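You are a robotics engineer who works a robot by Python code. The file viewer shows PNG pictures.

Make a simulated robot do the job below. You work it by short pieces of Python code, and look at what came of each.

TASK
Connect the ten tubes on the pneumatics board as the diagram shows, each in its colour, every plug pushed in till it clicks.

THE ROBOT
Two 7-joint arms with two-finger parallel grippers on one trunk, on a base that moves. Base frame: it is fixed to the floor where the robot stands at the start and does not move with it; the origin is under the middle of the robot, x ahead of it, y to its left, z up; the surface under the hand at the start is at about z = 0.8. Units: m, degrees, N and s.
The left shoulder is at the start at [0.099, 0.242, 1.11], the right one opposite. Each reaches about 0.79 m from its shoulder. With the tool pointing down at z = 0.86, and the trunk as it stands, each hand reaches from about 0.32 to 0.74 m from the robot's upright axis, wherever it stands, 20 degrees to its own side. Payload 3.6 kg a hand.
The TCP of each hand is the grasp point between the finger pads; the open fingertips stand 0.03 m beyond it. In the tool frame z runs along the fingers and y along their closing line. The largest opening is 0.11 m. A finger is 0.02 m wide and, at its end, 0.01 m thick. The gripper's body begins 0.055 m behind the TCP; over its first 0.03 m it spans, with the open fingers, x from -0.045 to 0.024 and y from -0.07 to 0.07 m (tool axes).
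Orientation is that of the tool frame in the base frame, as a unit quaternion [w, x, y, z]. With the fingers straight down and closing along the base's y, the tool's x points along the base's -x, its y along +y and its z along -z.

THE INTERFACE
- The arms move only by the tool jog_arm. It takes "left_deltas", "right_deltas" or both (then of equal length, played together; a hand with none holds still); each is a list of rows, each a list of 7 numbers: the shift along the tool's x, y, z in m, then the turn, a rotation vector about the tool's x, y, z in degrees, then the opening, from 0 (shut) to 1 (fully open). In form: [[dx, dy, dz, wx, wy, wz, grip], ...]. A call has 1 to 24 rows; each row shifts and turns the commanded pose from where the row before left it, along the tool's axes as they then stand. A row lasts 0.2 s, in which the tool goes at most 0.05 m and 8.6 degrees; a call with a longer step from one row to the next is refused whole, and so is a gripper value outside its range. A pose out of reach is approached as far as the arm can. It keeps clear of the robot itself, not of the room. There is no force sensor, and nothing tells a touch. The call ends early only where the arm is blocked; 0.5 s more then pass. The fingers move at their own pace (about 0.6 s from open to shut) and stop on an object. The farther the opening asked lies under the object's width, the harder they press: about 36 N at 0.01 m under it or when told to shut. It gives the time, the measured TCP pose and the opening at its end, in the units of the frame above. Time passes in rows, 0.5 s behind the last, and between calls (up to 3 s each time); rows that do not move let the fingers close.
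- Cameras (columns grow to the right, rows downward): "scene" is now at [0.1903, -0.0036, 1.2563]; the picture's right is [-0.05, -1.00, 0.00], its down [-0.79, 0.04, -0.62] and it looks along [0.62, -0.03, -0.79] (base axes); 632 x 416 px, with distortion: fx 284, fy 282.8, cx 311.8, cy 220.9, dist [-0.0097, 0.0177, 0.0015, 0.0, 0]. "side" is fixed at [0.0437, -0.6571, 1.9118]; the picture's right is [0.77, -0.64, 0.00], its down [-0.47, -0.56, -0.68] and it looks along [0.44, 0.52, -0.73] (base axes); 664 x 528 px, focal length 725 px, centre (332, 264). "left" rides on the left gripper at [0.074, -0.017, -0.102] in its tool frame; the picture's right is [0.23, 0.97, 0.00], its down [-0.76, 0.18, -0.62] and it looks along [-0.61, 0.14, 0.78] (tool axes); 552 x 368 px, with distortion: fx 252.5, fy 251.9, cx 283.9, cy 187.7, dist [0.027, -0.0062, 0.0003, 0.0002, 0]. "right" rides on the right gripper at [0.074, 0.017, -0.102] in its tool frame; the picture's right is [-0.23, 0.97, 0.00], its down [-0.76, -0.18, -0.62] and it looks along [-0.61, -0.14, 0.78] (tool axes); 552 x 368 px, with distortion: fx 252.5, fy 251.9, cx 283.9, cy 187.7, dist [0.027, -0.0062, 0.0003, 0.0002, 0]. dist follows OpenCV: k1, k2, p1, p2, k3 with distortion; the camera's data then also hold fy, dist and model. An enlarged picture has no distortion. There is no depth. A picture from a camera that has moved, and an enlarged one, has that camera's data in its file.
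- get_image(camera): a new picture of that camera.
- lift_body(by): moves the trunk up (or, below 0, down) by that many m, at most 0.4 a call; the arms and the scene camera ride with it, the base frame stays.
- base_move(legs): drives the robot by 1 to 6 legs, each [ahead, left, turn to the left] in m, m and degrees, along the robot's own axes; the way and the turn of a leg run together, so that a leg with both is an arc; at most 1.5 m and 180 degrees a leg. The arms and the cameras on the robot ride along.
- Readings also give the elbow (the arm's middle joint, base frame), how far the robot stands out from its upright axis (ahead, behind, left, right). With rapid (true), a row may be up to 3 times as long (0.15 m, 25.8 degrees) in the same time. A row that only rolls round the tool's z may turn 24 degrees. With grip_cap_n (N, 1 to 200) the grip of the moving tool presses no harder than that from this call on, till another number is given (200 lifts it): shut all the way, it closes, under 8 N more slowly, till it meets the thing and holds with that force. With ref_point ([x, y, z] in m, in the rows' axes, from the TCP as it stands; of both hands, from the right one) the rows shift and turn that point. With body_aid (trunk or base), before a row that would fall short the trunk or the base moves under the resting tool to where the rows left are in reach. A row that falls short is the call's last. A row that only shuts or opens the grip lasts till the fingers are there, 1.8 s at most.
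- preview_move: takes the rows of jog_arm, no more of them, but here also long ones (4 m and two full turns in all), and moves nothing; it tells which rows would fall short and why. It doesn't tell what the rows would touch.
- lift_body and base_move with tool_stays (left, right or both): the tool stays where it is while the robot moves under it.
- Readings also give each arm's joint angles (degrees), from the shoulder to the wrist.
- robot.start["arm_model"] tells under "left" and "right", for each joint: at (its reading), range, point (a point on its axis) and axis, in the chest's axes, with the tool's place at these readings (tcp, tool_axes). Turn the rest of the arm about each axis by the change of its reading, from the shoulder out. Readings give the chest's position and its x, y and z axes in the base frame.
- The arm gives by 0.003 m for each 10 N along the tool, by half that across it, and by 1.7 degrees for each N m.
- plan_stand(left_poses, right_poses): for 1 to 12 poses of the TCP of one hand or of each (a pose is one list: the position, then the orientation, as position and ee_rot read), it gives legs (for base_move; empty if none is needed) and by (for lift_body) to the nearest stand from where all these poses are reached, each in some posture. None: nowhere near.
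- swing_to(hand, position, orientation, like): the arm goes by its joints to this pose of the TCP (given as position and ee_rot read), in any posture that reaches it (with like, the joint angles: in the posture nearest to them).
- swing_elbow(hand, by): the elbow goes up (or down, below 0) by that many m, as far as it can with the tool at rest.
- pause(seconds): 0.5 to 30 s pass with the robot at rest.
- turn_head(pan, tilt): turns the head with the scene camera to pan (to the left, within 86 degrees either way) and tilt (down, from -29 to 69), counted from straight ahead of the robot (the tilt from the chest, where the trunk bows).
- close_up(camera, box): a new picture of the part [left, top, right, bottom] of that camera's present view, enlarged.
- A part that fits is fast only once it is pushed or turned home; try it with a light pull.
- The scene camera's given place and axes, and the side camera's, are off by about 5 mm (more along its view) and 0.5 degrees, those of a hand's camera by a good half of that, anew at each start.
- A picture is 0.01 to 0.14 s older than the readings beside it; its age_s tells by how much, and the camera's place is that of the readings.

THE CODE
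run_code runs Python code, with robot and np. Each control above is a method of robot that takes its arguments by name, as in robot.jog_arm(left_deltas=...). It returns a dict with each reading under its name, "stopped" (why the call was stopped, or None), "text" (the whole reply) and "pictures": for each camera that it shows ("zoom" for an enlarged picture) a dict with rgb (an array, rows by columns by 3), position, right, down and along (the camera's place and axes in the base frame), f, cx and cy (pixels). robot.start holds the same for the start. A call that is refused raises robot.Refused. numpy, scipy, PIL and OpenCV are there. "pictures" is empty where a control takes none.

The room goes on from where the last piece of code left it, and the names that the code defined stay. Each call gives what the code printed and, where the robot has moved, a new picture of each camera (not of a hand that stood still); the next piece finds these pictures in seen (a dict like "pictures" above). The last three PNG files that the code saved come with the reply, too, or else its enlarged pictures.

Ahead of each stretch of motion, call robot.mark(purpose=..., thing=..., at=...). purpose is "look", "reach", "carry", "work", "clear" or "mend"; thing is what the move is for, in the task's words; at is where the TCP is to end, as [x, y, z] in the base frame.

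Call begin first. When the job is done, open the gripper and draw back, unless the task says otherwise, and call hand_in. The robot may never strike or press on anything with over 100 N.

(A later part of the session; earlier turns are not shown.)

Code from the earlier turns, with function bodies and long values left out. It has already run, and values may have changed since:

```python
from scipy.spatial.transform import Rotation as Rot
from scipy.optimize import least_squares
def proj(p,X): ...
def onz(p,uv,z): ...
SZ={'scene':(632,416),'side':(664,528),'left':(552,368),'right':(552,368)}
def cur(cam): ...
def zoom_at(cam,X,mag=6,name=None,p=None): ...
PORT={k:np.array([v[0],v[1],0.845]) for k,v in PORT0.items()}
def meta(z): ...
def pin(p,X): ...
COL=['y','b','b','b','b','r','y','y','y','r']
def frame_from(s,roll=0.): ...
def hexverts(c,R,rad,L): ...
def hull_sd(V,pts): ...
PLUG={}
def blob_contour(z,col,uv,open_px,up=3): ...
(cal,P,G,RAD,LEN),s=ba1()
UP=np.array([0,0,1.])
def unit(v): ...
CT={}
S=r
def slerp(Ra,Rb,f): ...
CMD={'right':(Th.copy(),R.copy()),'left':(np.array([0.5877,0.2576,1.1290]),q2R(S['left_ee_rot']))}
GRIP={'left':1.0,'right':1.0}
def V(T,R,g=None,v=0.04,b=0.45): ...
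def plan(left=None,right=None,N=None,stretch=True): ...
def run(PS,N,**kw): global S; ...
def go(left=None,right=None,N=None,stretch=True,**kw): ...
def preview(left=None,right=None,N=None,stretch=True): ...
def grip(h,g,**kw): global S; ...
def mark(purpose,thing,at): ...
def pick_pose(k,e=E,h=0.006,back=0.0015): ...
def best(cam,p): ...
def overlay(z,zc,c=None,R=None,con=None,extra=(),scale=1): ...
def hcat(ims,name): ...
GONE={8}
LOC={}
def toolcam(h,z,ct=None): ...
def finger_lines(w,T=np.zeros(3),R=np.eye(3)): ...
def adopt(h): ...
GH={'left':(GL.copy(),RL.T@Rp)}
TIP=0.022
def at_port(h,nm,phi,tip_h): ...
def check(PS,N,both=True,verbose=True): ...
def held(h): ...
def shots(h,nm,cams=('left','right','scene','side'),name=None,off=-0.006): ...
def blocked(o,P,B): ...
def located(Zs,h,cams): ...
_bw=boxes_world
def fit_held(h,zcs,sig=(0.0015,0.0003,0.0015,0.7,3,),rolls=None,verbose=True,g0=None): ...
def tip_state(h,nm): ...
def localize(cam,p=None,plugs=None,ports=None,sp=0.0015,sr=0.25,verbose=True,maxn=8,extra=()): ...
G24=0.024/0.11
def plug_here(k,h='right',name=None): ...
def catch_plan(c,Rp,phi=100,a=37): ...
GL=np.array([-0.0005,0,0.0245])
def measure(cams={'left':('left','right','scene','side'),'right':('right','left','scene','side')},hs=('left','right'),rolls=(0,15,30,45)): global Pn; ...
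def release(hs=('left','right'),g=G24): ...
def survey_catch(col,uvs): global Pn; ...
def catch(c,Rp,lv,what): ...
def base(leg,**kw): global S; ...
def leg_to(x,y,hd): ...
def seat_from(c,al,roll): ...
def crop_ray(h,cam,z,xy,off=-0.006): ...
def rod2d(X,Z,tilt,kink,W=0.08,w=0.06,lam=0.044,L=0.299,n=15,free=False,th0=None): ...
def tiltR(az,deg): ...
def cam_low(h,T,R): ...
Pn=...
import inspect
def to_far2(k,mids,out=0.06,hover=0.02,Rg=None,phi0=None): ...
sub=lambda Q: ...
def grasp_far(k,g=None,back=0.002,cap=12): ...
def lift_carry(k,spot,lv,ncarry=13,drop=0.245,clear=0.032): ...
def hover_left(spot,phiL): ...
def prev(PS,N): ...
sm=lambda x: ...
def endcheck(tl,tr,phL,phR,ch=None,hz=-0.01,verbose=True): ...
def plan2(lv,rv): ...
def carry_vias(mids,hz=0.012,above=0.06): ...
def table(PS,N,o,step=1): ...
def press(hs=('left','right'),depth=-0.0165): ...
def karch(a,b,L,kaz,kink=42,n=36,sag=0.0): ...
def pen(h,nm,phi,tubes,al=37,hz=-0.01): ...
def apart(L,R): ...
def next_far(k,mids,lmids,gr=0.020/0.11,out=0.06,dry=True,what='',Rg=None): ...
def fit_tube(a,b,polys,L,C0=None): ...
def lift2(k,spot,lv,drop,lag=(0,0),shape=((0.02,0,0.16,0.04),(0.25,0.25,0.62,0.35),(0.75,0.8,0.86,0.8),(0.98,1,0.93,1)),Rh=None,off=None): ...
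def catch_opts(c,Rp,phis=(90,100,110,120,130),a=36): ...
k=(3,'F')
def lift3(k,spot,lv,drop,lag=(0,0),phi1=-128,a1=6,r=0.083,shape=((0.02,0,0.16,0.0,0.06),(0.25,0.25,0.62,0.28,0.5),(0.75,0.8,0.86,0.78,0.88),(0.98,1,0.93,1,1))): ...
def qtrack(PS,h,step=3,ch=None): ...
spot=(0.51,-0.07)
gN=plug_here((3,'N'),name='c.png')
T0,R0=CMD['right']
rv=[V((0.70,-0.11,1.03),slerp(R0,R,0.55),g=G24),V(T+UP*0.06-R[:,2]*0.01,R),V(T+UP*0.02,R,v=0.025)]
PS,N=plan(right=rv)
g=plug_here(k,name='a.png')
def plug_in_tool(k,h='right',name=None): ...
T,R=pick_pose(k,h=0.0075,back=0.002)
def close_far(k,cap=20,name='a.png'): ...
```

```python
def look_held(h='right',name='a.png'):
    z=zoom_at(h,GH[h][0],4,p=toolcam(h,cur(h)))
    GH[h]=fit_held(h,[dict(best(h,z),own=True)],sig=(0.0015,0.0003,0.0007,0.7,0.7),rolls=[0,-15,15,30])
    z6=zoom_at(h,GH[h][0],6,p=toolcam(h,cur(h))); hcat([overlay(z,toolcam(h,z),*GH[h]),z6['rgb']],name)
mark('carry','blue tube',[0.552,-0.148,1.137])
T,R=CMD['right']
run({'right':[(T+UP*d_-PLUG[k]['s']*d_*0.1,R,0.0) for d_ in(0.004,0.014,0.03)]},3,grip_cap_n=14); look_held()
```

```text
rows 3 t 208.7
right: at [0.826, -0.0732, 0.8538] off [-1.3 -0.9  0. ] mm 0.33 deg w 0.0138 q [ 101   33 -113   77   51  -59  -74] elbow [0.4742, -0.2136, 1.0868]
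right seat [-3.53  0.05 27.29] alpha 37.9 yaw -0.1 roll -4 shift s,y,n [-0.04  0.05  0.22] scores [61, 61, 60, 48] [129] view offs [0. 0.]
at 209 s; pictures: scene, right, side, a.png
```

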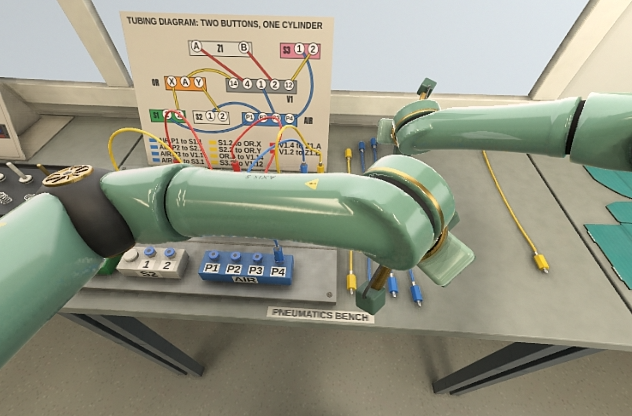

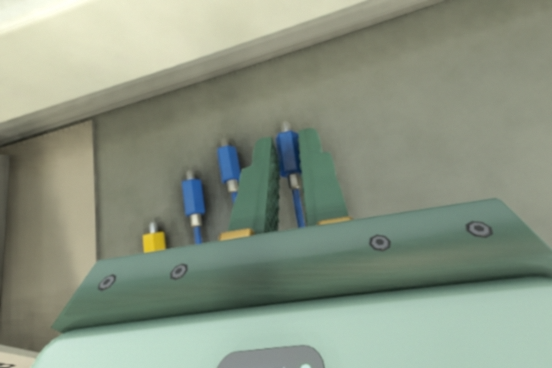

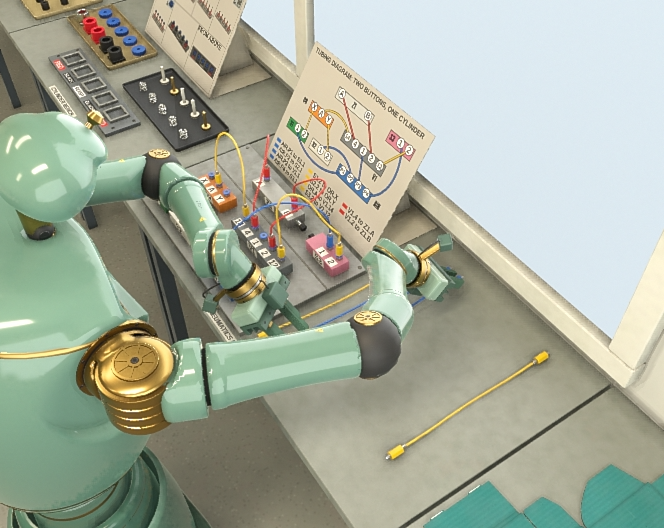

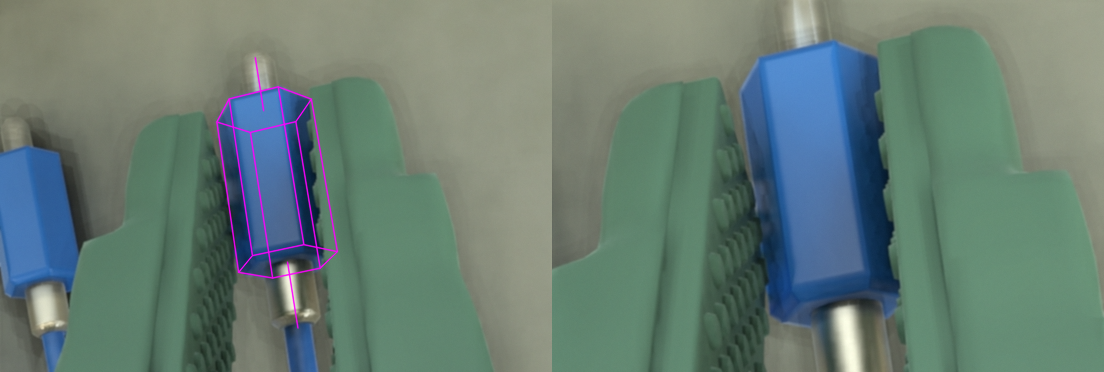

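```python
SH2=((0.03,0.02,0.14,0.05),(0.25,0.25,0.58,0.35),(0.75,0.8,0.845,0.8),(0.98,1,0.925,1))
PS,N=lift2(k,spot,None,0.295,lag=(0.005,-0.003),shape=SH2); o=check(PS,N); prev(PS,N); run(PS,N)
```

```text
hands apart min 108 | ferrules apart max 349 end 243 | left: over things 82 diagram 295 tubes 145 | right: over things 29 diagram 94 tubes 110
rows 19 every row is in reach
rows 19 t 212.8
right: at [0.5526, -0.1507, 1.1393] off [ 0.8 -3.6  1.5] mm 0.45 deg w 0.0137 q [ 147   75  -99  120  136 -105    3] elbow [0.2837, -0.3755, 1.1808]
at 213 s; pictures: scene, right, side
```

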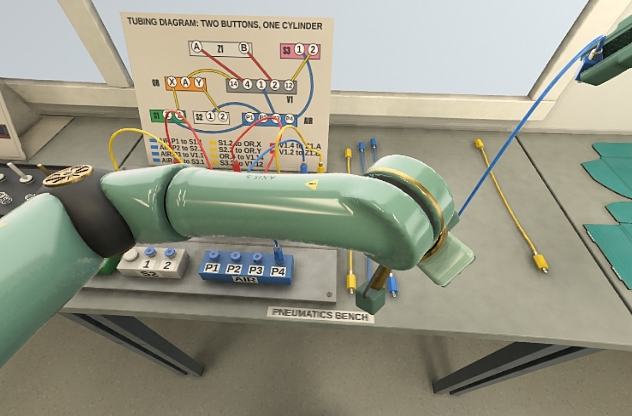

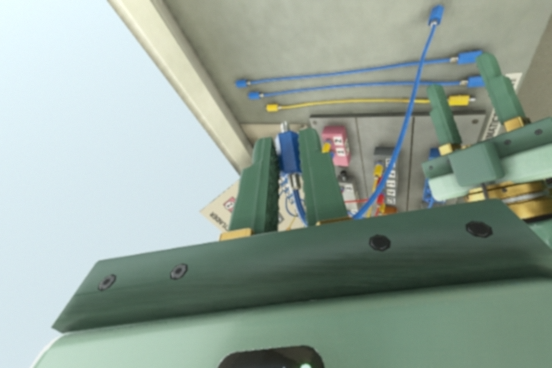

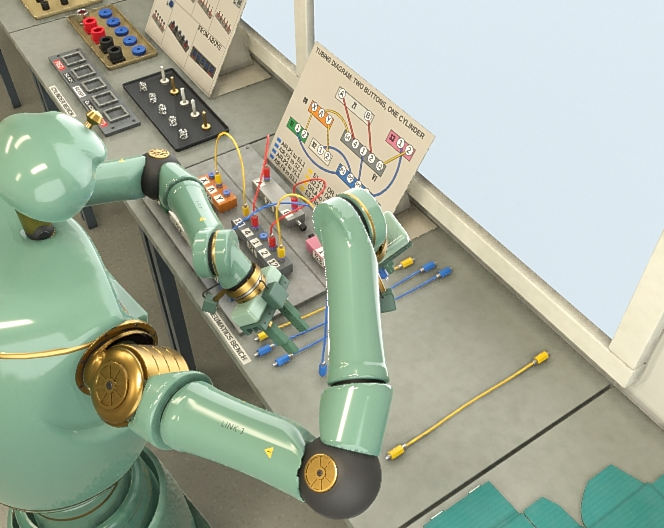

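```python
pr=best('right',cur('right')); pl=best('left',cur('left')); c0=onz(pr,(436,15),0.82); uvl=proj(pl,c0); print(c0,uvl)
c,Rp=survey_catch('b',{'left':tuple(uvl),'right':(436,15)}); catch_opts(c,Rp,(110,120,130,140))
```

```text
[ 0.5155 -0.0629  0.82  ] [302.04    76.8617]
left seen [(7, 'N'), (0, 'F')] dropped [] rms 0.01 
   true-cmd mm [-0.   0.3 -0.3] deg [0.05 0.01 0.02]
right seen [(2, 'N'), (0, 'N'), (2, 'F'), (0, 'F'), (1, 'F')] dropped [] rms 0.26 
   true-cmd mm [-0.9 -1.8  0.4] deg [-0.16 -0.06  0.1 ]
centre [ 0.5134 -0.0656  0.8209] axis [ 0.0028  0.0071 -1.    ] tilt 0.4 inliers 0.72
rays [0.000128987828722795, 0.00012898782872280964] tip [ 0.5134 -0.0654  0.7989] corner azimuth 18
right seat [-3.45 -0.05 26.93] alpha 37.8 yaw -0.2 roll -3 shift s,y,n [-0.24 -0.05 -0.28] scores [165, 165, 164, 132] [140, 120] view offs [ 0.   -0.   -0.11 -0.37]
held - standing [ 0.0506 -0.0754  0.2948]
110 roll 2 (np.float64(11.7), np.float64(53.5)) 67.9 15
120 roll 12 (np.float64(11.7), np.float64(51.1)) 67.7 13
130 roll 22 (np.float64(11.7), np.float64(48.2)) 67.6 11
140 roll 32 (np.float64(11.7), np.float64(44.4)) 67.4 8
at 213 s; pictures: a.png, b.png
```

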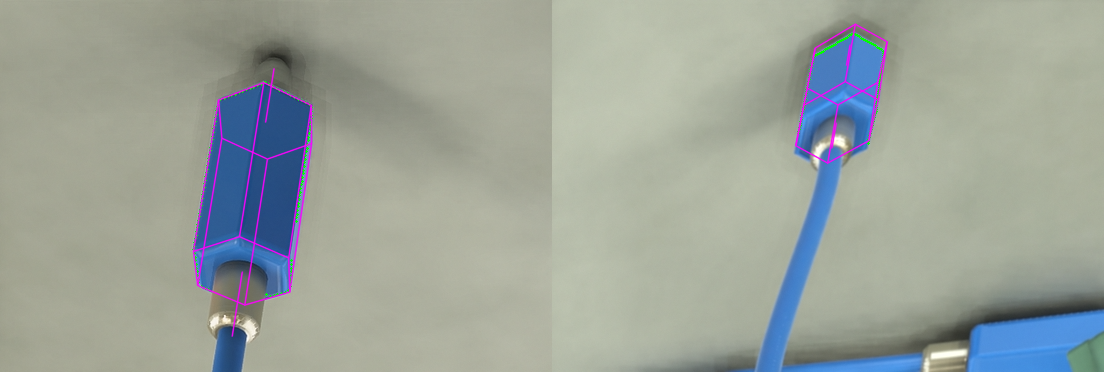

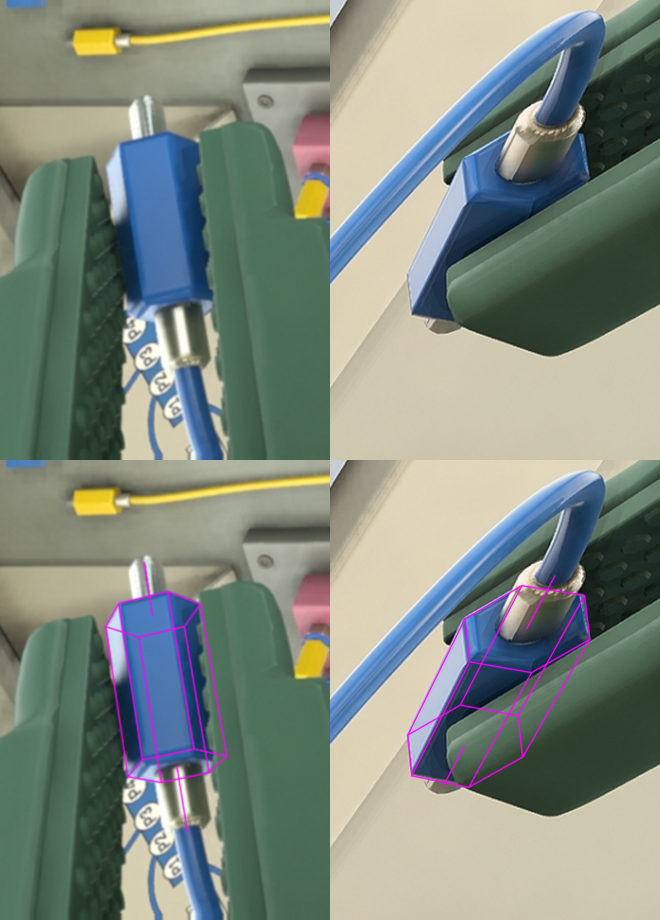

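```python
lv=catch_plan(c,Rp,136,38); PS,N=plan(lv); o=check(PS,N); r_=preview(lv)
if 'every row is in reach' in r_['text']: catch(c,Rp,lv,'free plug of the blue tube')
```

```text
hands apart min 165 | ferrules apart max 304 end 304 | left: over things -1 diagram 272 tubes 143 | right: over things 290 diagram 397 tubes 338
rows 6 every row is in reach
rows 6 t 215.0
left: at [0.5008, -0.0542, 0.8432] off [-1.4  0.8  3.2] mm 0.48 deg w 0.0286 q [ 80 -13 -93  91  60 -87  86] elbow [0.4475, 0.3151, 0.992]
left seat [ 1.22  1.91 26.55] alpha 38.1 yaw -0.6 roll 84 shift s,y,n [ 2.68  1.91 -0.1 ] scores [123] [186] view offs [ 0. -0.]
NOT CLOSED
at 215 s; pictures: scene, left, side, a.png
```

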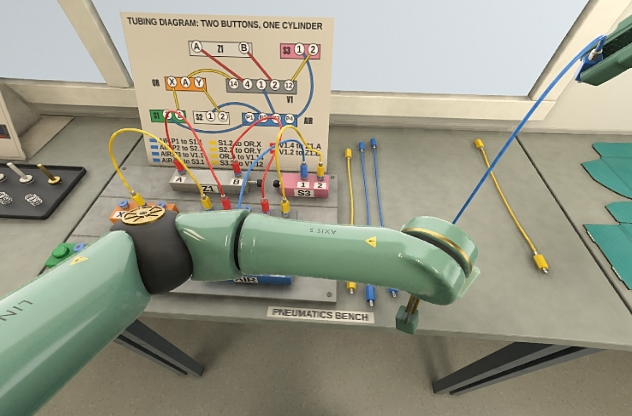

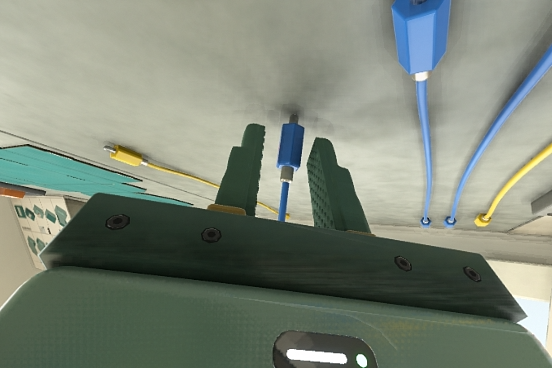

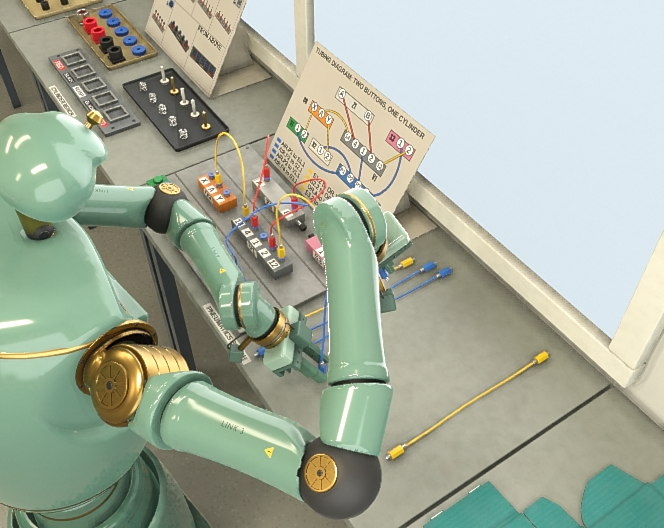

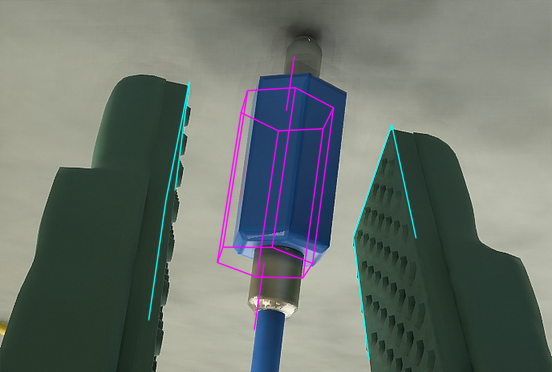

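```python
T,R=CMD['left']; d=np.array([1.22,1.91,26.55])/1000-GL
run({'left':[(T+R@d,R,GRIP['left'])]},1); CMD['left']=(T,R); grip('left',0.0)
z=zoom_at('left',GL,4,p=toolcam('left',cur('left')))
GH['left']=fit_held('left',[dict(best('left',z),own=True)],sig=(0.002,0.0003,0.0007,0.7,1),rolls=[0,15,30,45])
hcat([overlay(z,toolcam('left',z),*GH['left'])],'a.png')
for phL,phR in[(120,200),(125,205),(130,210),(135,215),(120,190),(115,195)]: endcheck('V1.1','P3',phL,phR)
```

```text
rows 1 t 215.5
left: at [0.5027, -0.0525, 0.841] off [-0.8  1.   3.7] mm 0.51 deg w 0.0286 q [ 80 -12 -93  91  60 -86  85] elbow [0.4417, 0.3112, 0.9881]
grip None 216.1
left: at [0.5024, -0.054, 0.8407] off [0.2 1.  0.7] mm 0.51 deg w 0.0118 q [ 80 -12 -93  91  60 -86  86] elbow [0.4414, 0.318, 0.9868]
left seat [-0.57  0.05 24.42] alpha 38.1 yaw 0.4 roll 33 shift s,y,n [-0.11  0.05  0.01] scores [48, 55, 55, 55] [91] view offs [0. 0.]
120 200 apart 44 | left floor 2 diag 154 tubes -14 | right floor 3 tubes 3 margins 34 22
125 205 apart 43 | left floor 2 diag 155 tubes -7 | right floor 3 tubes 2 margins 32 20
130 210 apart 41 | left floor 2 diag 157 tubes -3 | right floor 3 tubes 1 margins 30 19
135 215 apart 38 | left floor 2 diag 158 tubes -1 | right floor 3 tubes -1 margins 28 19
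120 190 apart 34 | left floor 2 diag 154 tubes -14 | right floor 3 tubes 5 margins 34 22
115 195 apart 46 | left floor 2 diag 153 tubes -14 | right floor 3 tubes 5 margins 37 23
at 216 s; pictures: scene, left, side, a.png
```

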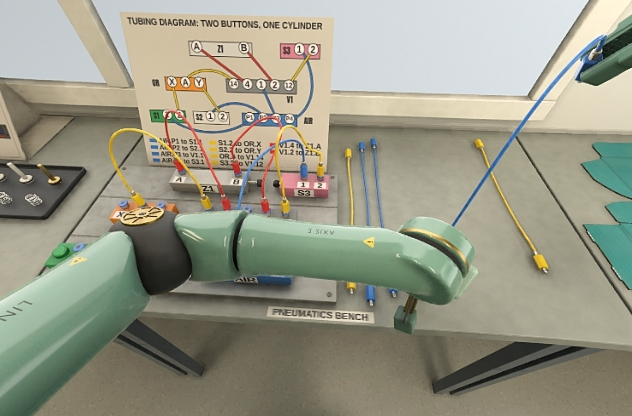

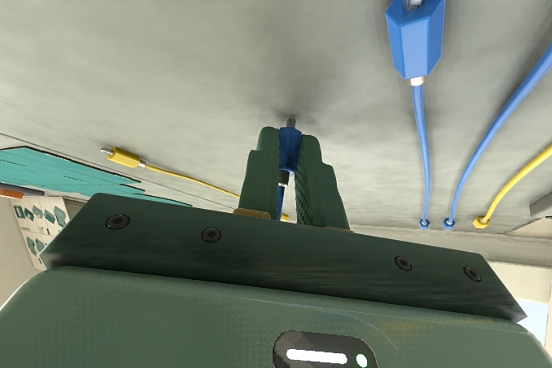

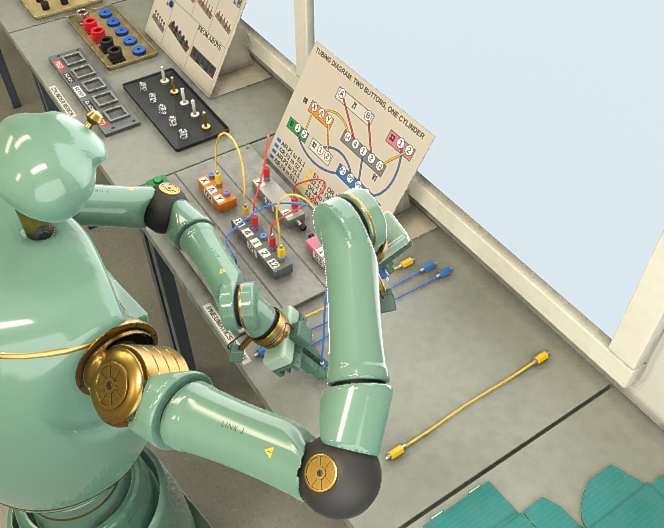

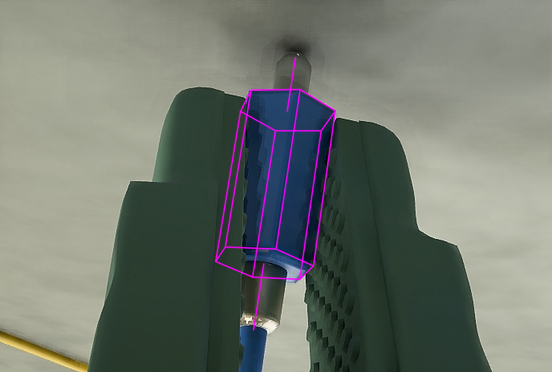

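```python
TGT={'left':'V1.1','right':'P3'}; PHI={'left':128,'right':203}
def carry_vias(mids,hz=0.012,above=0.06,offL=None,offR=None):
    L=at_port('left',TGT['left'],PHI['left'],hz); R=at_port('right',TGT['right'],PHI['right'],hz); Rl,Rr=CMD['left'][1],CMD['right'][1]
    out=[]
    for j,(E_,R0,off) in enumerate(((L,Rl,offL),(R,Rr,offR))):
        v=[V(m[j],slerp(R0,E_[1],m[2])) for m in mids]
        if offL is None and offR is None: v+=[V(E_[0]+UP*above,E_[1]),V(*E_,v=0.022)]
        else:
            o_=np.r_[off,0] if off is not None else np.zeros(3)
            v+=[V(E_[0]+o_+UP*above,E_[1]),V(E_[0]+o_+UP*0.002,E_[1],v=0.025),V(*E_,v=0.012)]
        out.append(v)
    return out
lv,rv=carry_vias([((0.51,-0.035,0.94),(0.55,-0.15,1.14),0.05),((0.575,0.07,1.085),(0.51,-0.07,1.12),0.45),((0.60,0.275,1.075),(0.48,0.20,1.07),0.97)],offL=(-0.004,0.008),offR=(-0.026,0.0))
PS,N=plan2(lv,rv); o=check(PS,N); table(PS,N,o); prev(PS,N)
```

```text
hands apart min 37 | ferrules apart max 285 end 107 | left: over things 18 diagram 168 tubes 3 | right: over things 25 diagram 267 tubes 2
0 [ 0.504 -0.051  0.859] [ 0.551 -0.149  1.139] [168 285  18 277 147 290 397 338]
1 [ 0.507 -0.044  0.896] [ 0.55  -0.149  1.139] [147 251  56 283 152 291 398 339]
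2 [ 0.513 -0.032  0.932] [ 0.548 -0.145  1.138] [129 219  92 284 157 291 397 335]
3 [ 0.523 -0.014  0.965] [ 0.542 -0.134  1.136] [106 189 124 283 144 288 395 325]
4 [0.535 0.005 0.995] [ 0.535 -0.119  1.132] [ 85 163 155 280 129 285 392 313]
5 [0.548 0.026 1.025] [ 0.527 -0.103  1.128] [ 73 144 184 276 118 282 388 300]
6 [0.56  0.052 1.05 ] [ 0.518 -0.08   1.123] [ 70 132 210 273 113 277 382 281]
7 [0.571 0.084 1.069] [ 0.511 -0.046  1.116] [ 67 127 217 270 108 271 373 254]
8 [0.579 0.115 1.078] [ 0.504 -0.009  1.109] [ 67 125 199 268  85 264 363 224]
9 [0.584 0.145 1.081] [0.499 0.029 1.102] [ 66 123 202 268  66 258 355 195]
10 [0.588 0.173 1.08 ] [0.495 0.066 1.095] [ 64 122 202 267  53 252 351 170]
11 [0.591 0.202 1.078] [0.491 0.103 1.087] [ 62 121 200 266  49 207 350 149]
12 [0.595 0.229 1.073] [0.486 0.14  1.077] [ 60 122 195 263  54 197 351 132]
13 [0.598 0.254 1.062] [0.482 0.175 1.062] [ 59 123 184 257  57 183 350 119]
14 [0.602 0.273 1.04 ] [0.478 0.204 1.037] [ 59 126 162 244  59 159 344 102]
15 [0.605 0.277 1.003] [0.476 0.215 1.002] [ 59 128 125 224  34 123 330  66]
16 [0.607 0.277 0.97 ] [0.474 0.221 0.969] [ 60 130  91 206   8  91 316  37]
17 [0.607 0.278 0.942] [0.474 0.223 0.942] [ 61 130  63 191  10  63 305  18]
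18 [0.608 0.277 0.919] [0.474 0.223 0.919] [ 60 130  40 180   7  41 296  14]
19 [0.609 0.275 0.905] [0.482 0.223 0.905] [ 53 123  26 172   3  26 284  13]
20 [0.611 0.271 0.903] [0.494 0.223 0.904] [ 42 112  25 169   5  25 273   6]
21 [0.611 0.27  0.903] [0.5   0.223 0.903] [ 37 107  24 168   5  25 267   2]
rows 22 every row is in reach
at 216 s; pictures: scene, side
```

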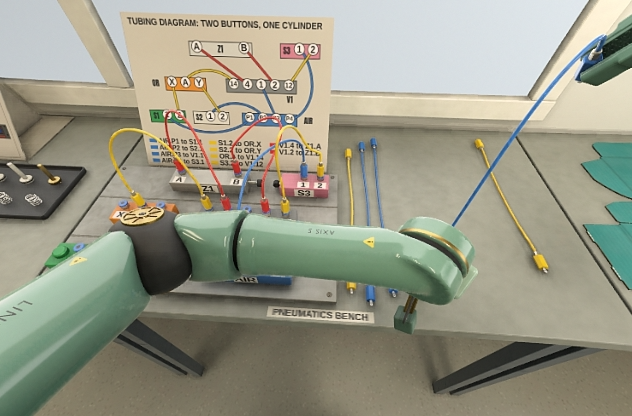

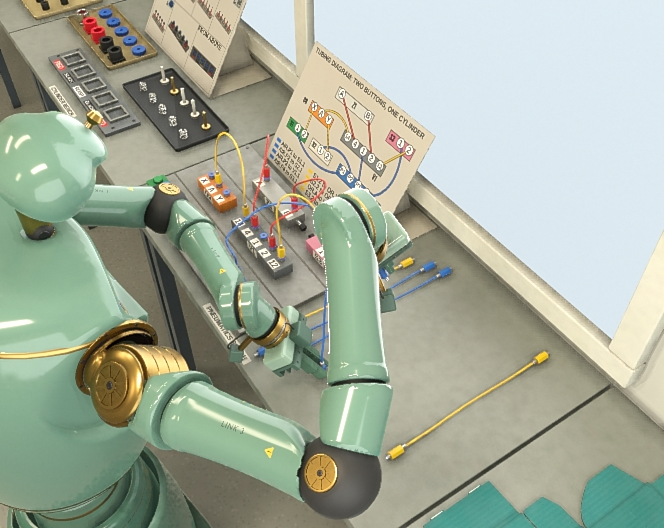

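```python
mark('carry','blue tube to P3 and V1.1',rv[-1]['T']); run(PS,N); measure()
```

```text
rows 22 t 221.0
left: at [0.6131, 0.27, 0.9034] off [1.7 0.3 0.6] mm 0.50 deg w 0.0118 q [ 66  39 -54 114  87 -85  32] elbow [0.3736, 0.5871, 0.9625]
right: at [0.4995, 0.2237, 0.9062] off [-0.   0.4  3.1] mm 0.69 deg w 0.0137 q [ 129   -1 -119  124   76  -74  140] elbow [0.4793, -0.0426, 1.2339]
left seen ['V1.1'] dropped [] rms 0.02 
   true-cmd mm [ 1.4  1.5 -0.1] deg [ 0.02 -0.02  0.05]
right seen [(0, 'F'), (2, 'F'), 'P3', 'P2', 'P1', 'S2.2', 'S2.1'] dropped [] rms 0.25 
   true-cmd mm [-1.2  0.1  2.3] deg [0.37 0.48 0.35]
left seat [-0.91  0.11 25.03] alpha 36.3 yaw 0.1 roll 34 shift s,y,n [0.28 0.11 0.64] scores [93, 101, 99, 97] [85, 21, 56, 4] view offs [ 0.   -0.   -0.09  0.19  0.02  0.03  0.05 -0.01]
    left V1.1 tip - port mm [ 2.2  0.4 11.7] axis [ 0.016 -0.026 -1.   ]
right seat [-4.04 -0.05 27.74] alpha 38.3 yaw 0.1 roll -3 shift s,y,n [ 0.28 -0.05  0.96] scores [173, 178, 162, 175] [145, 138, 21, 4] view offs [ 0.   -0.    0.14  0.38  0.31 -0.12  0.01 -0.  ]
    right P3 tip - port mm [-0.9  0.9 13.9] axis [-0.019  0.009 -1.   ]
at 221 s; pictures: scene, right, left, side, a.png, b.png
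```

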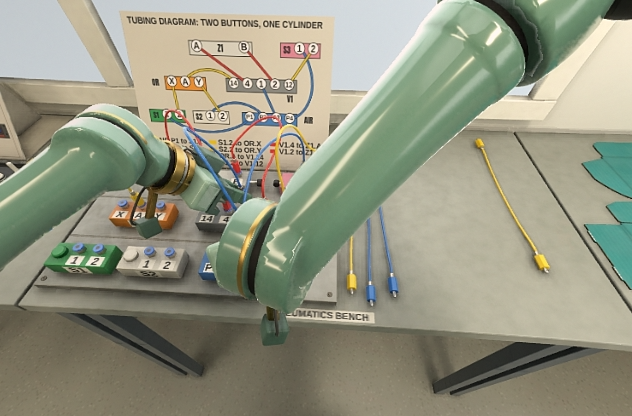

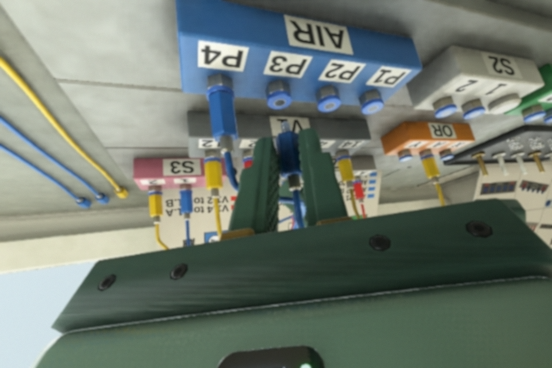

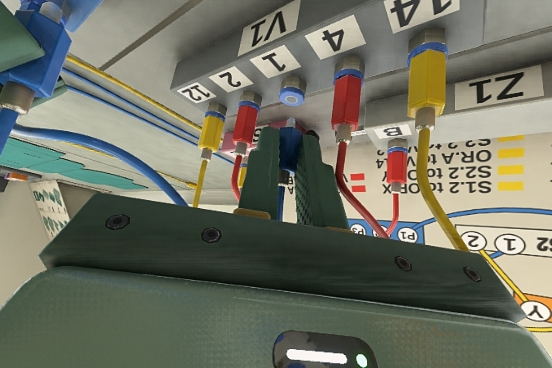

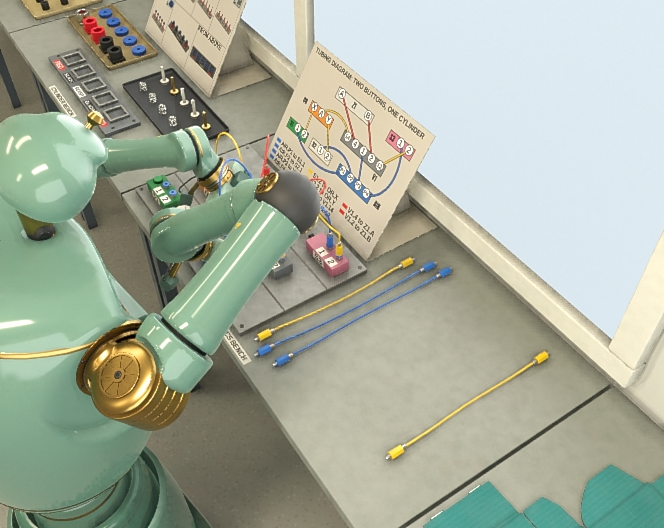

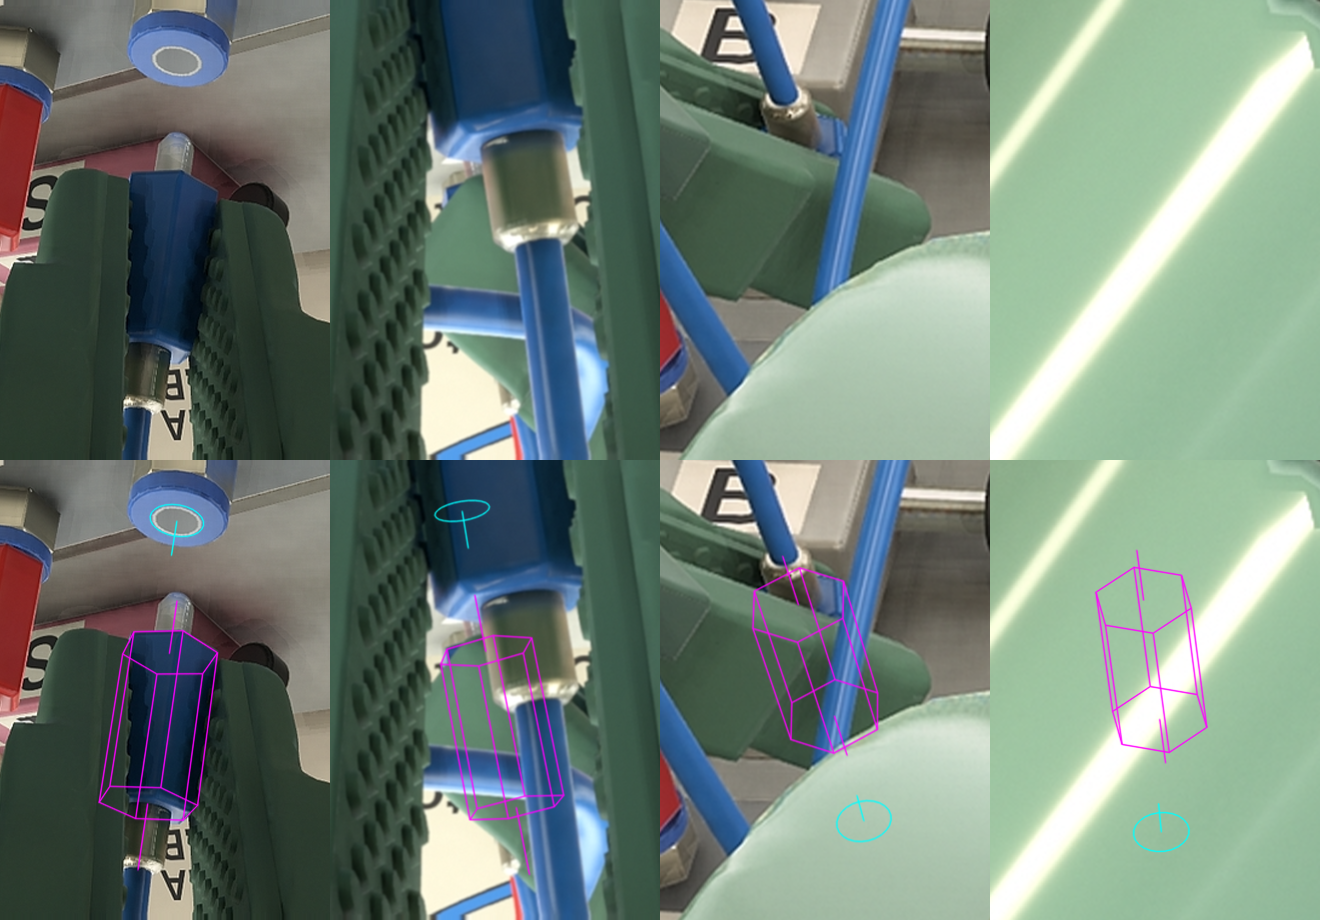

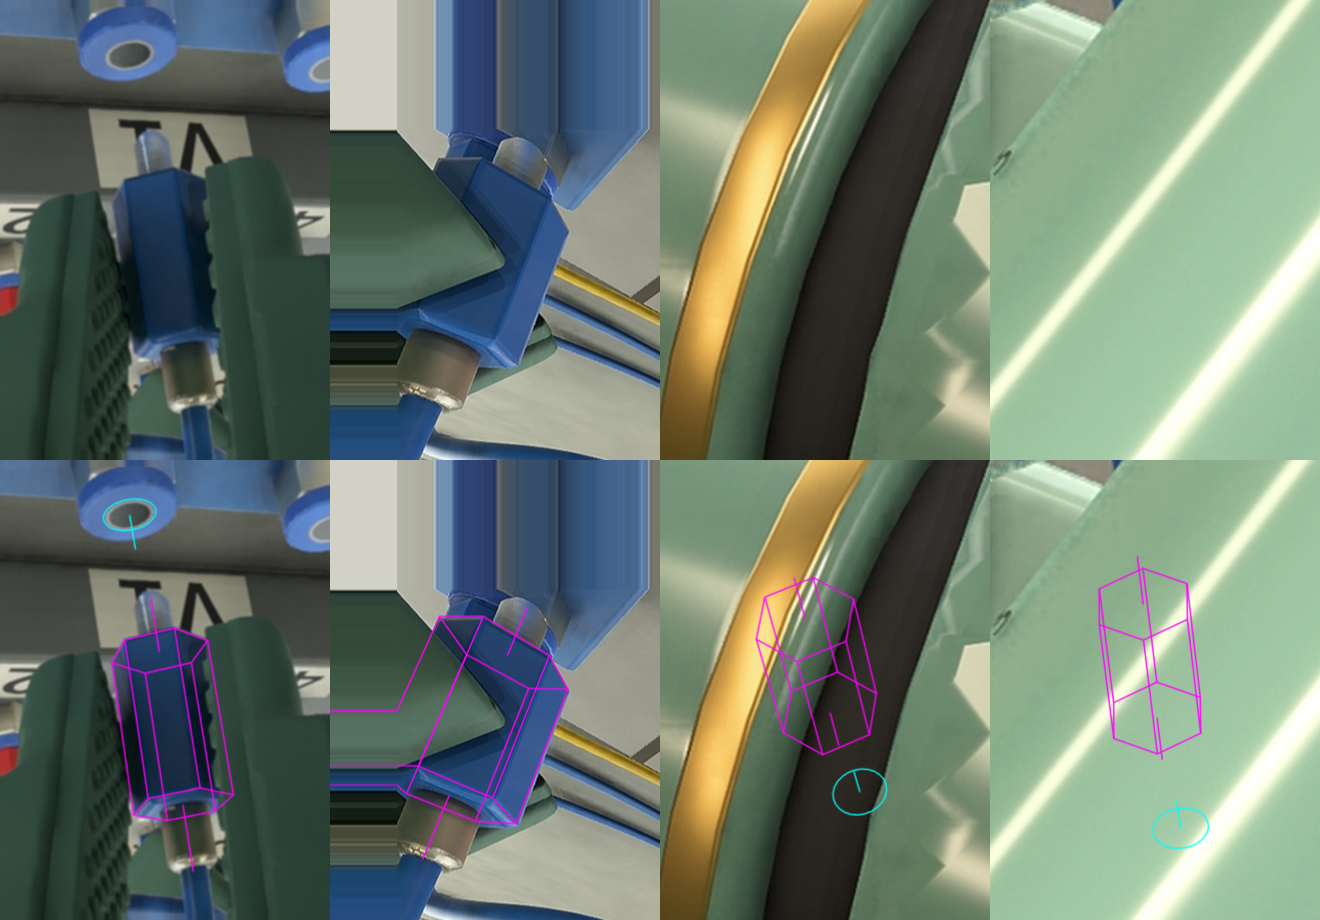

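```python
SEAT={'S3.2':'y','V1.12':'y','V1.2':'r','Z1.B':'r','V1.4':'r','Z1.A':'r','V1.14':'y','OR.A':'y'}
def seated_obs(cam,maxn=4,verbose=True):
    p=cur(cam); pc=best(cam,p); W,H=SZ[cam]; obs=[]; B=_bw()
    for nm in sorted(SEAT,key=lambda k_:np.linalg.norm(PORT[k_]-pc['position'])):
        X=PORT[nm]+UP*0.0122; D=X-pc['position']
        if D@pc['along']<0.04 or len(obs)>=maxn: continue
        u=proj(pc,X)
        if not(15<u[0]<W-15 and 25<u[1]<(215 if cam in CT else H-10)) or blocked(pc['position'],np.array([X,X+UP*0.01,X-UP*0.01]),B).any(): continue
        mag=float(np.clip(H/(0.05*pc['f']/(D@pc['along'])),2,6)); z=zoom_at(cam,X,mag,p=pc); zc=best(cam,z); d=(X-zc['position'])@zc['along']
        con=blob_contour(z,SEAT[nm],pin(zc,X)[0],0.009*z['f']/d)
        if con is None or len(con)<30: continue
        e1=unit(np.cross(D,UP)); e2=unit(np.cross(D,e1)); bs=None
        for r0 in(0,20,40):
            def res(x):
                a=x[2]; Rp=np.array([-UP,[np.cos(a),np.sin(a),0],np.cross(-UP,[np.cos(a),np.sin(a),0])]).T
                return hull_sd(pin(zc,hexverts(X+e1*x[0]+e2*x[1],Rp,RAD,LEN)),con)
            s=least_squares(res,[0,0,np.radians(r0)],x_scale=[.001,.001,.1],loss='soft_l1',f_scale=2); s=least_squares(res,s.x,x_scale=[.001,.001,.1],loss='cauchy',f_scale=1.5)
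            if bs is None or s.cost<bs.cost: bs=s
        inl=float(np.mean(np.abs(bs.fun)<2.5))
        if verbose: print('  ',nm,np.round(bs.x[:2]*1000,1),round(inl,2))
        if inl>0.7 and np.hypot(*bs.x[:2])<0.006: obs.append((nm+'*',X,meta(zc),pin(zc,X+e1*bs.x[0]+e2*bs.x[1])[0],0.6+0.00025*z['f']/d))
    return obs
def measure(cams={'left':('left','right','scene','side'),'right':('right','left','scene','side')},hs=('left','right'),rolls=(0,15,30,45)):
    global Pn
    for h in('left','right'): localize(h,maxn=3,sp=0.002,extra=seated_obs(h)); adopt(h)
    localize('scene',maxn=1,verbose=False); Pn={c:cur(c) for c in SZ}
    for h,nmf in zip(hs,('a.png','b.png')):
        Zs=shots(h,TGT[h],cams=cams[h]); GH[h]=fit_held(h,located(Zs,h,cams[h]),rolls=rolls)
        shots(h,TGT[h],cams=cams[h],name=nmf); print('   ',h,TGT[h],'tip - port mm',np.round(tip_state(h,TGT[h]),1),'axis',np.round(held(h)[1][:,0],3))
measure(cams={'left':('left','scene'),'right':('right','left')})
```

```text
V1.14 [-0.3 -0.2] 0.94
   V1.4 [-0.4 -0.2] 0.94
   V1.2 [0.4 0.4] 0.85
   V1.12 [0.1 0.2] 0.87
left seen ['V1.1', 'V1.14*', 'V1.4*', 'V1.2*', 'V1.12*'] dropped [] rms 0.59 
   true-cmd mm [ 0.4 -0.3 -0.3] deg [-0.14  0.03  0.08]
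   V1.12 [0.2 0.2] 0.87
   V1.14 [-0.2  0.3] 0.82
   S3.2 [-0.2 -0.2] 0.82
   OR.A [-0.5  0.1] 0.87
right seen [(0, 'F'), (2, 'F'), 'P3', 'P2', 'P1', 'S2.2', 'S2.1', 'V1.12*', 'V1.14*', 'S3.2*', 'OR.A*'] dropped [] rms 0.45 
   true-cmd mm [ 0. -0. -0.] deg [ 0.01 -0.    0.  ]
left seat [-0.61  0.07 24.46] alpha 37.1 yaw 0.2 roll 33 shift s,y,n [-0.29  0.07 -0.58] scores [82, 88, 90, 90] [82, 55] view offs [ 0.    0.    0.02 -0.02]
    left V1.1 tip - port mm [ 2.   0.8 11.6] axis [ 0.008 -0.018 -1.   ]
right seat [-4.18 -0.05 28.05] alpha 38.5 yaw 0.1 roll -4 shift s,y,n [ 0.16 -0.05  0.31] scores [164, 166, 147, 163] [146, 141] view offs [-0.   -0.    0.21  0.71]
    right P3 tip - port mm [-0.7  0.9 13.8] axis [-0.022  0.007 -1.   ]
at 221 s; pictures: a.png, b.png
```

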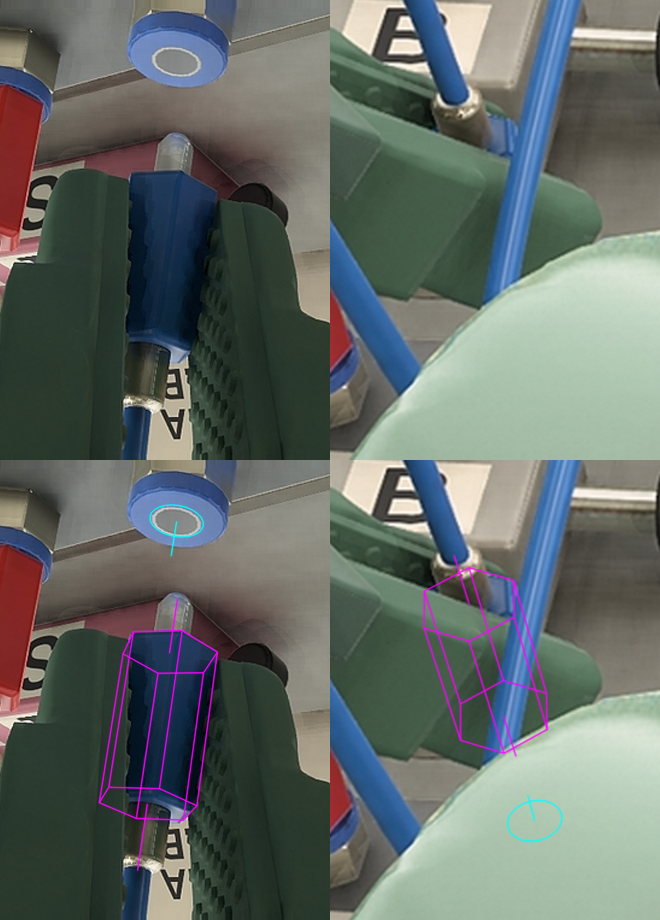

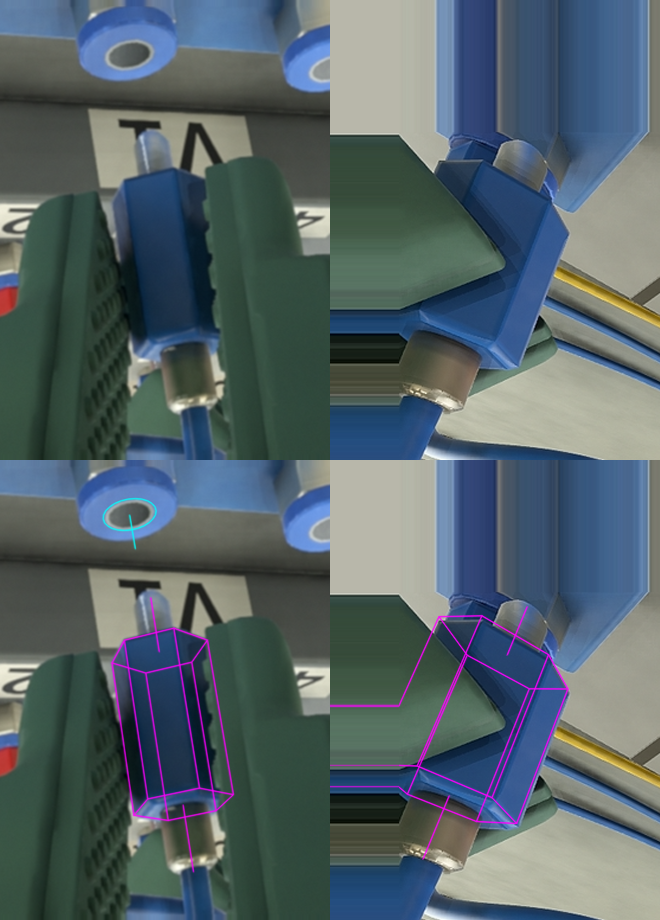

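```python
r_=preview(*[[V(*at_port(h,TGT[h],PHI[h],-0.0165))] for h in('left','right')])
def seat_pics(hs=('left','right'),name='a.png'):
    ims=[]
    for h in hs:
        L=localize(h,maxn=2,sp=0.004,extra=seated_obs(h,verbose=False)); Rp=L['R']@GH[h][1]; c=L['T']+L['R']@GH[h][0]
        print('    ',h,TGT[h],'tip - port mm',np.round((c+Rp[:,0]*TIP-PORT[TGT[h]])*1000,1)); LOC[h]['d']=np.zeros(6)
        z=zoom_at(h,GH[h][0]+GH[h][1][:,0]*0.006,4,p=toolcam(h,cur(h))); ims.append(overlay(z,toolcam(h,z),extra=[(GH[h][0]+GH[h][1][:,0]*0.012+GH[h][1]@[0,RAD*np.cos(a),RAD*np.sin(a)],GH[h][0]+GH[h][1][:,0]*0.012+GH[h][1]@[0,RAD*np.cos(a+np.pi/3),RAD*np.sin(a+np.pi/3)]) for a in np.arange(6)*np.pi/3])[:,110:450])
    hcat(ims,name)
if 'every row is in reach' in r_['text']: press(); seat_pics()
```

```text
rows 1 every row is in reach
rows 5 t 222.3
left: at [0.6119, 0.269, 0.8884] off [ 0.3 -0.5 -0.2] mm 0.53 deg w 0.0118 q [ 65  38 -55 113  86 -85  31] elbow [0.3719, 0.5839, 0.9627]
right: at [0.4991, 0.223, 0.8909] off [1.  0.4 2.1] mm 0.09 deg w 0.0137 q [ 127   -3 -121  124   73  -76  143] elbow [0.4807, -0.0291, 1.2209]
rows 5 t 223.6
left: at [0.611, 0.2686, 0.883] off [-0.6 -0.9  8.4] mm 1.20 deg w 0.0118 q [ 64  38 -55 113  84 -83  30] elbow [0.3697, 0.5805, 0.9543]
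right: at [0.4979, 0.2228, 0.8822] off [-0.2  0.2  7.4] mm 0.70 deg w 0.0135 q [ 126   -3 -122  124   71  -77  145] elbow [0.4807, -0.0289, 1.2106]
left seen [] dropped [] rms 0 
   true-cmd mm [0. 0. 0.] deg [ 0.  0. -0.]
     left V1.1 tip - port mm [  0.    0.  -16.5]
right seen ['P2', 'P1'] dropped [] rms 0.37 
   true-cmd mm [-0.2 -0.1  6.6] deg [ 0.18 -0.04 -0.04]
     right P3 tip - port mm [-0.1  0.  -9.8]
at 224 s; pictures: scene, right, left, side, a.png
```

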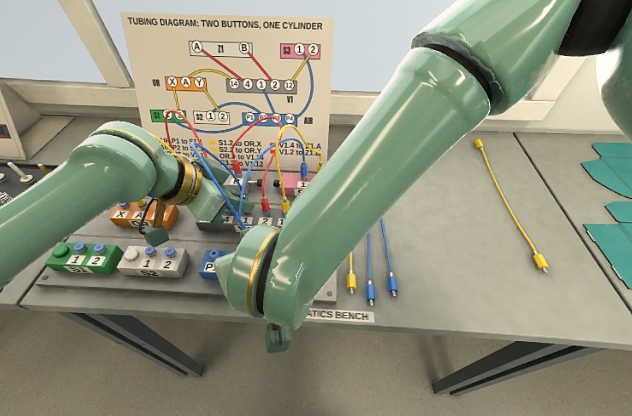

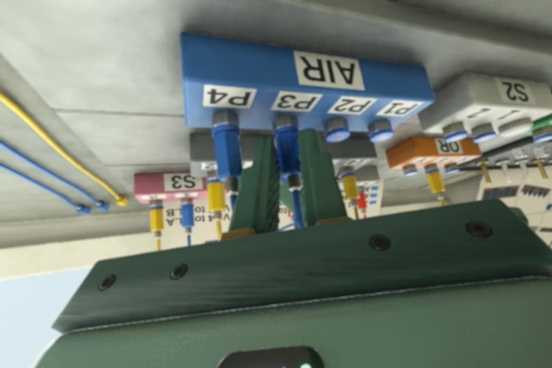

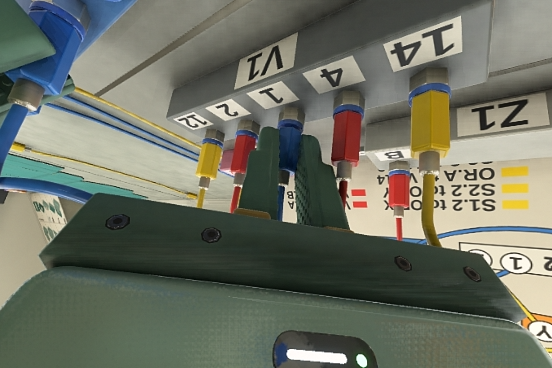

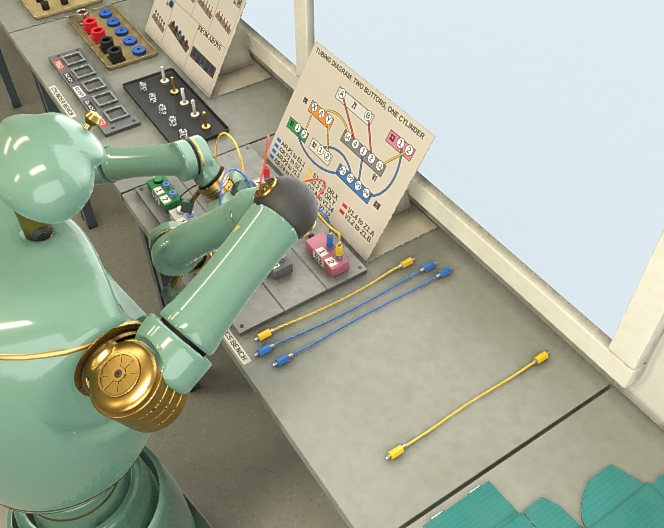

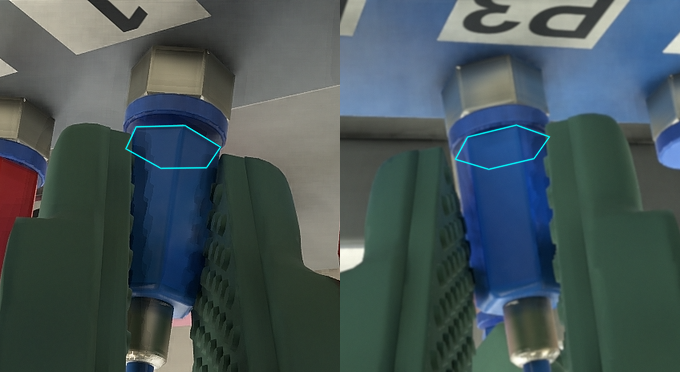

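```python
src=inspect.getsource(seated_obs).replace('np.hypot(*bs.x[:2])<0.006','np.hypot(*bs.x[:2])<0.011'); exec(src)
seat_pics(); z=zoom_at('left',GH['left'][0]+GH['left'][1][:,0]*0.012,6,p=toolcam('left',cur('left'))); z2=zoom_at('right',GH['right'][0]+GH['right'][1][:,0]*0.012,6,p=toolcam('right',cur('right')))
br=lambda im:np.clip((im/255.)**0.6*255,0,255).astype(np.uint8)
hcat([br(z['rgb']),br(z2['rgb'])],'b.png')
```

```text
left seen ['V1.14*', 'V1.4*', 'V1.2*', 'Z1.B*'] dropped [] rms 0.87 
   true-cmd mm [-0.7  0.2  7.7] deg [-0.3  -0.87 -0.01]
     left V1.1 tip - port mm [-0.1 -0.1 -8.6]
right seen ['P2', 'P1', 'V1.12*', 'V1.14*', 'OR.A*'] dropped [] rms 0.23 
   true-cmd mm [-0.2  0.1  6.1] deg [ 0.31 -0.68 -0.1 ]
     right P3 tip - port mm [  0.3   0.3 -10.2]
at 224 s; pictures: a.png, b.png
```

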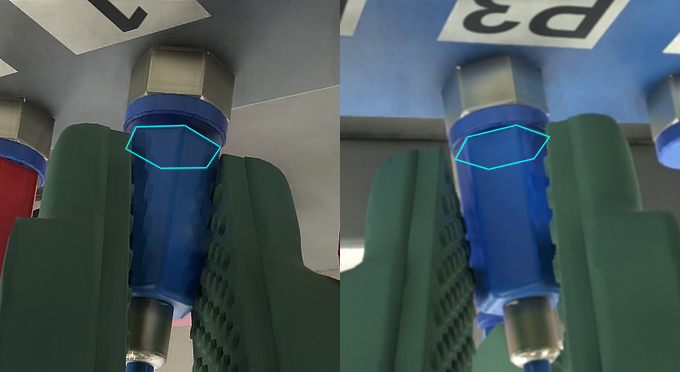

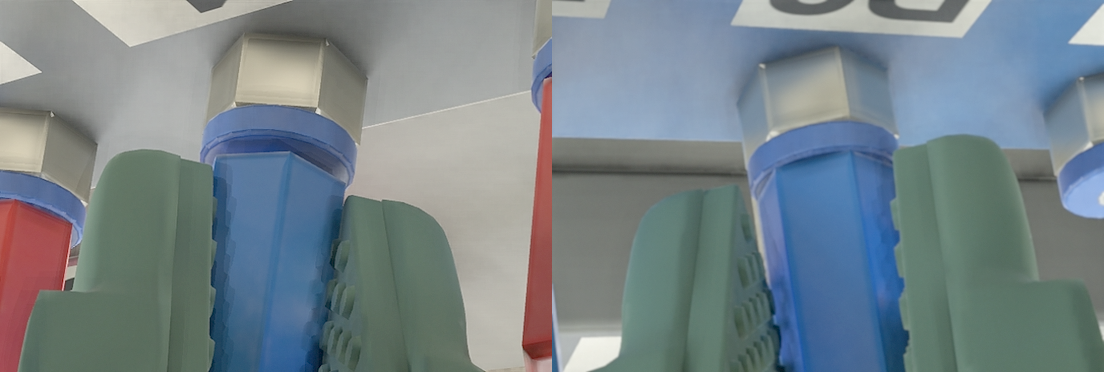

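```python
mark('work','press the plug home in V1.1',CMD['left'][0]-UP*0.003)
T,R=CMD['left']; run({'left':[(T-UP*d_,R,0.0) for d_ in(0.0015,0.003)]},2); seat_pics(('left',))
z=zoom_at('left',GH['left'][0]+GH['left'][1][:,0]*0.012,6,p=toolcam('left',cur('left'))); hcat([br(z['rgb'])],'b.png')
```

```text
rows 2 t 224.2
left: at [0.6109, 0.2686, 0.8827] off [-0.7 -0.9 11.1] mm 1.53 deg w 0.0116 q [ 64  38 -55 113  84 -83  30] elbow [0.3706, 0.5823, 0.9537]
left seen ['V1.14*', 'V1.4*', 'V1.2*', 'V1.12*'] dropped [] rms 0.21 
   true-cmd mm [-0.6  0.2 10.5] deg [-0.08 -0.02  0.02]
     left V1.1 tip - port mm [-0.5  0.1 -9. ]
at 224 s; pictures: scene, side, a.png, b.png
```

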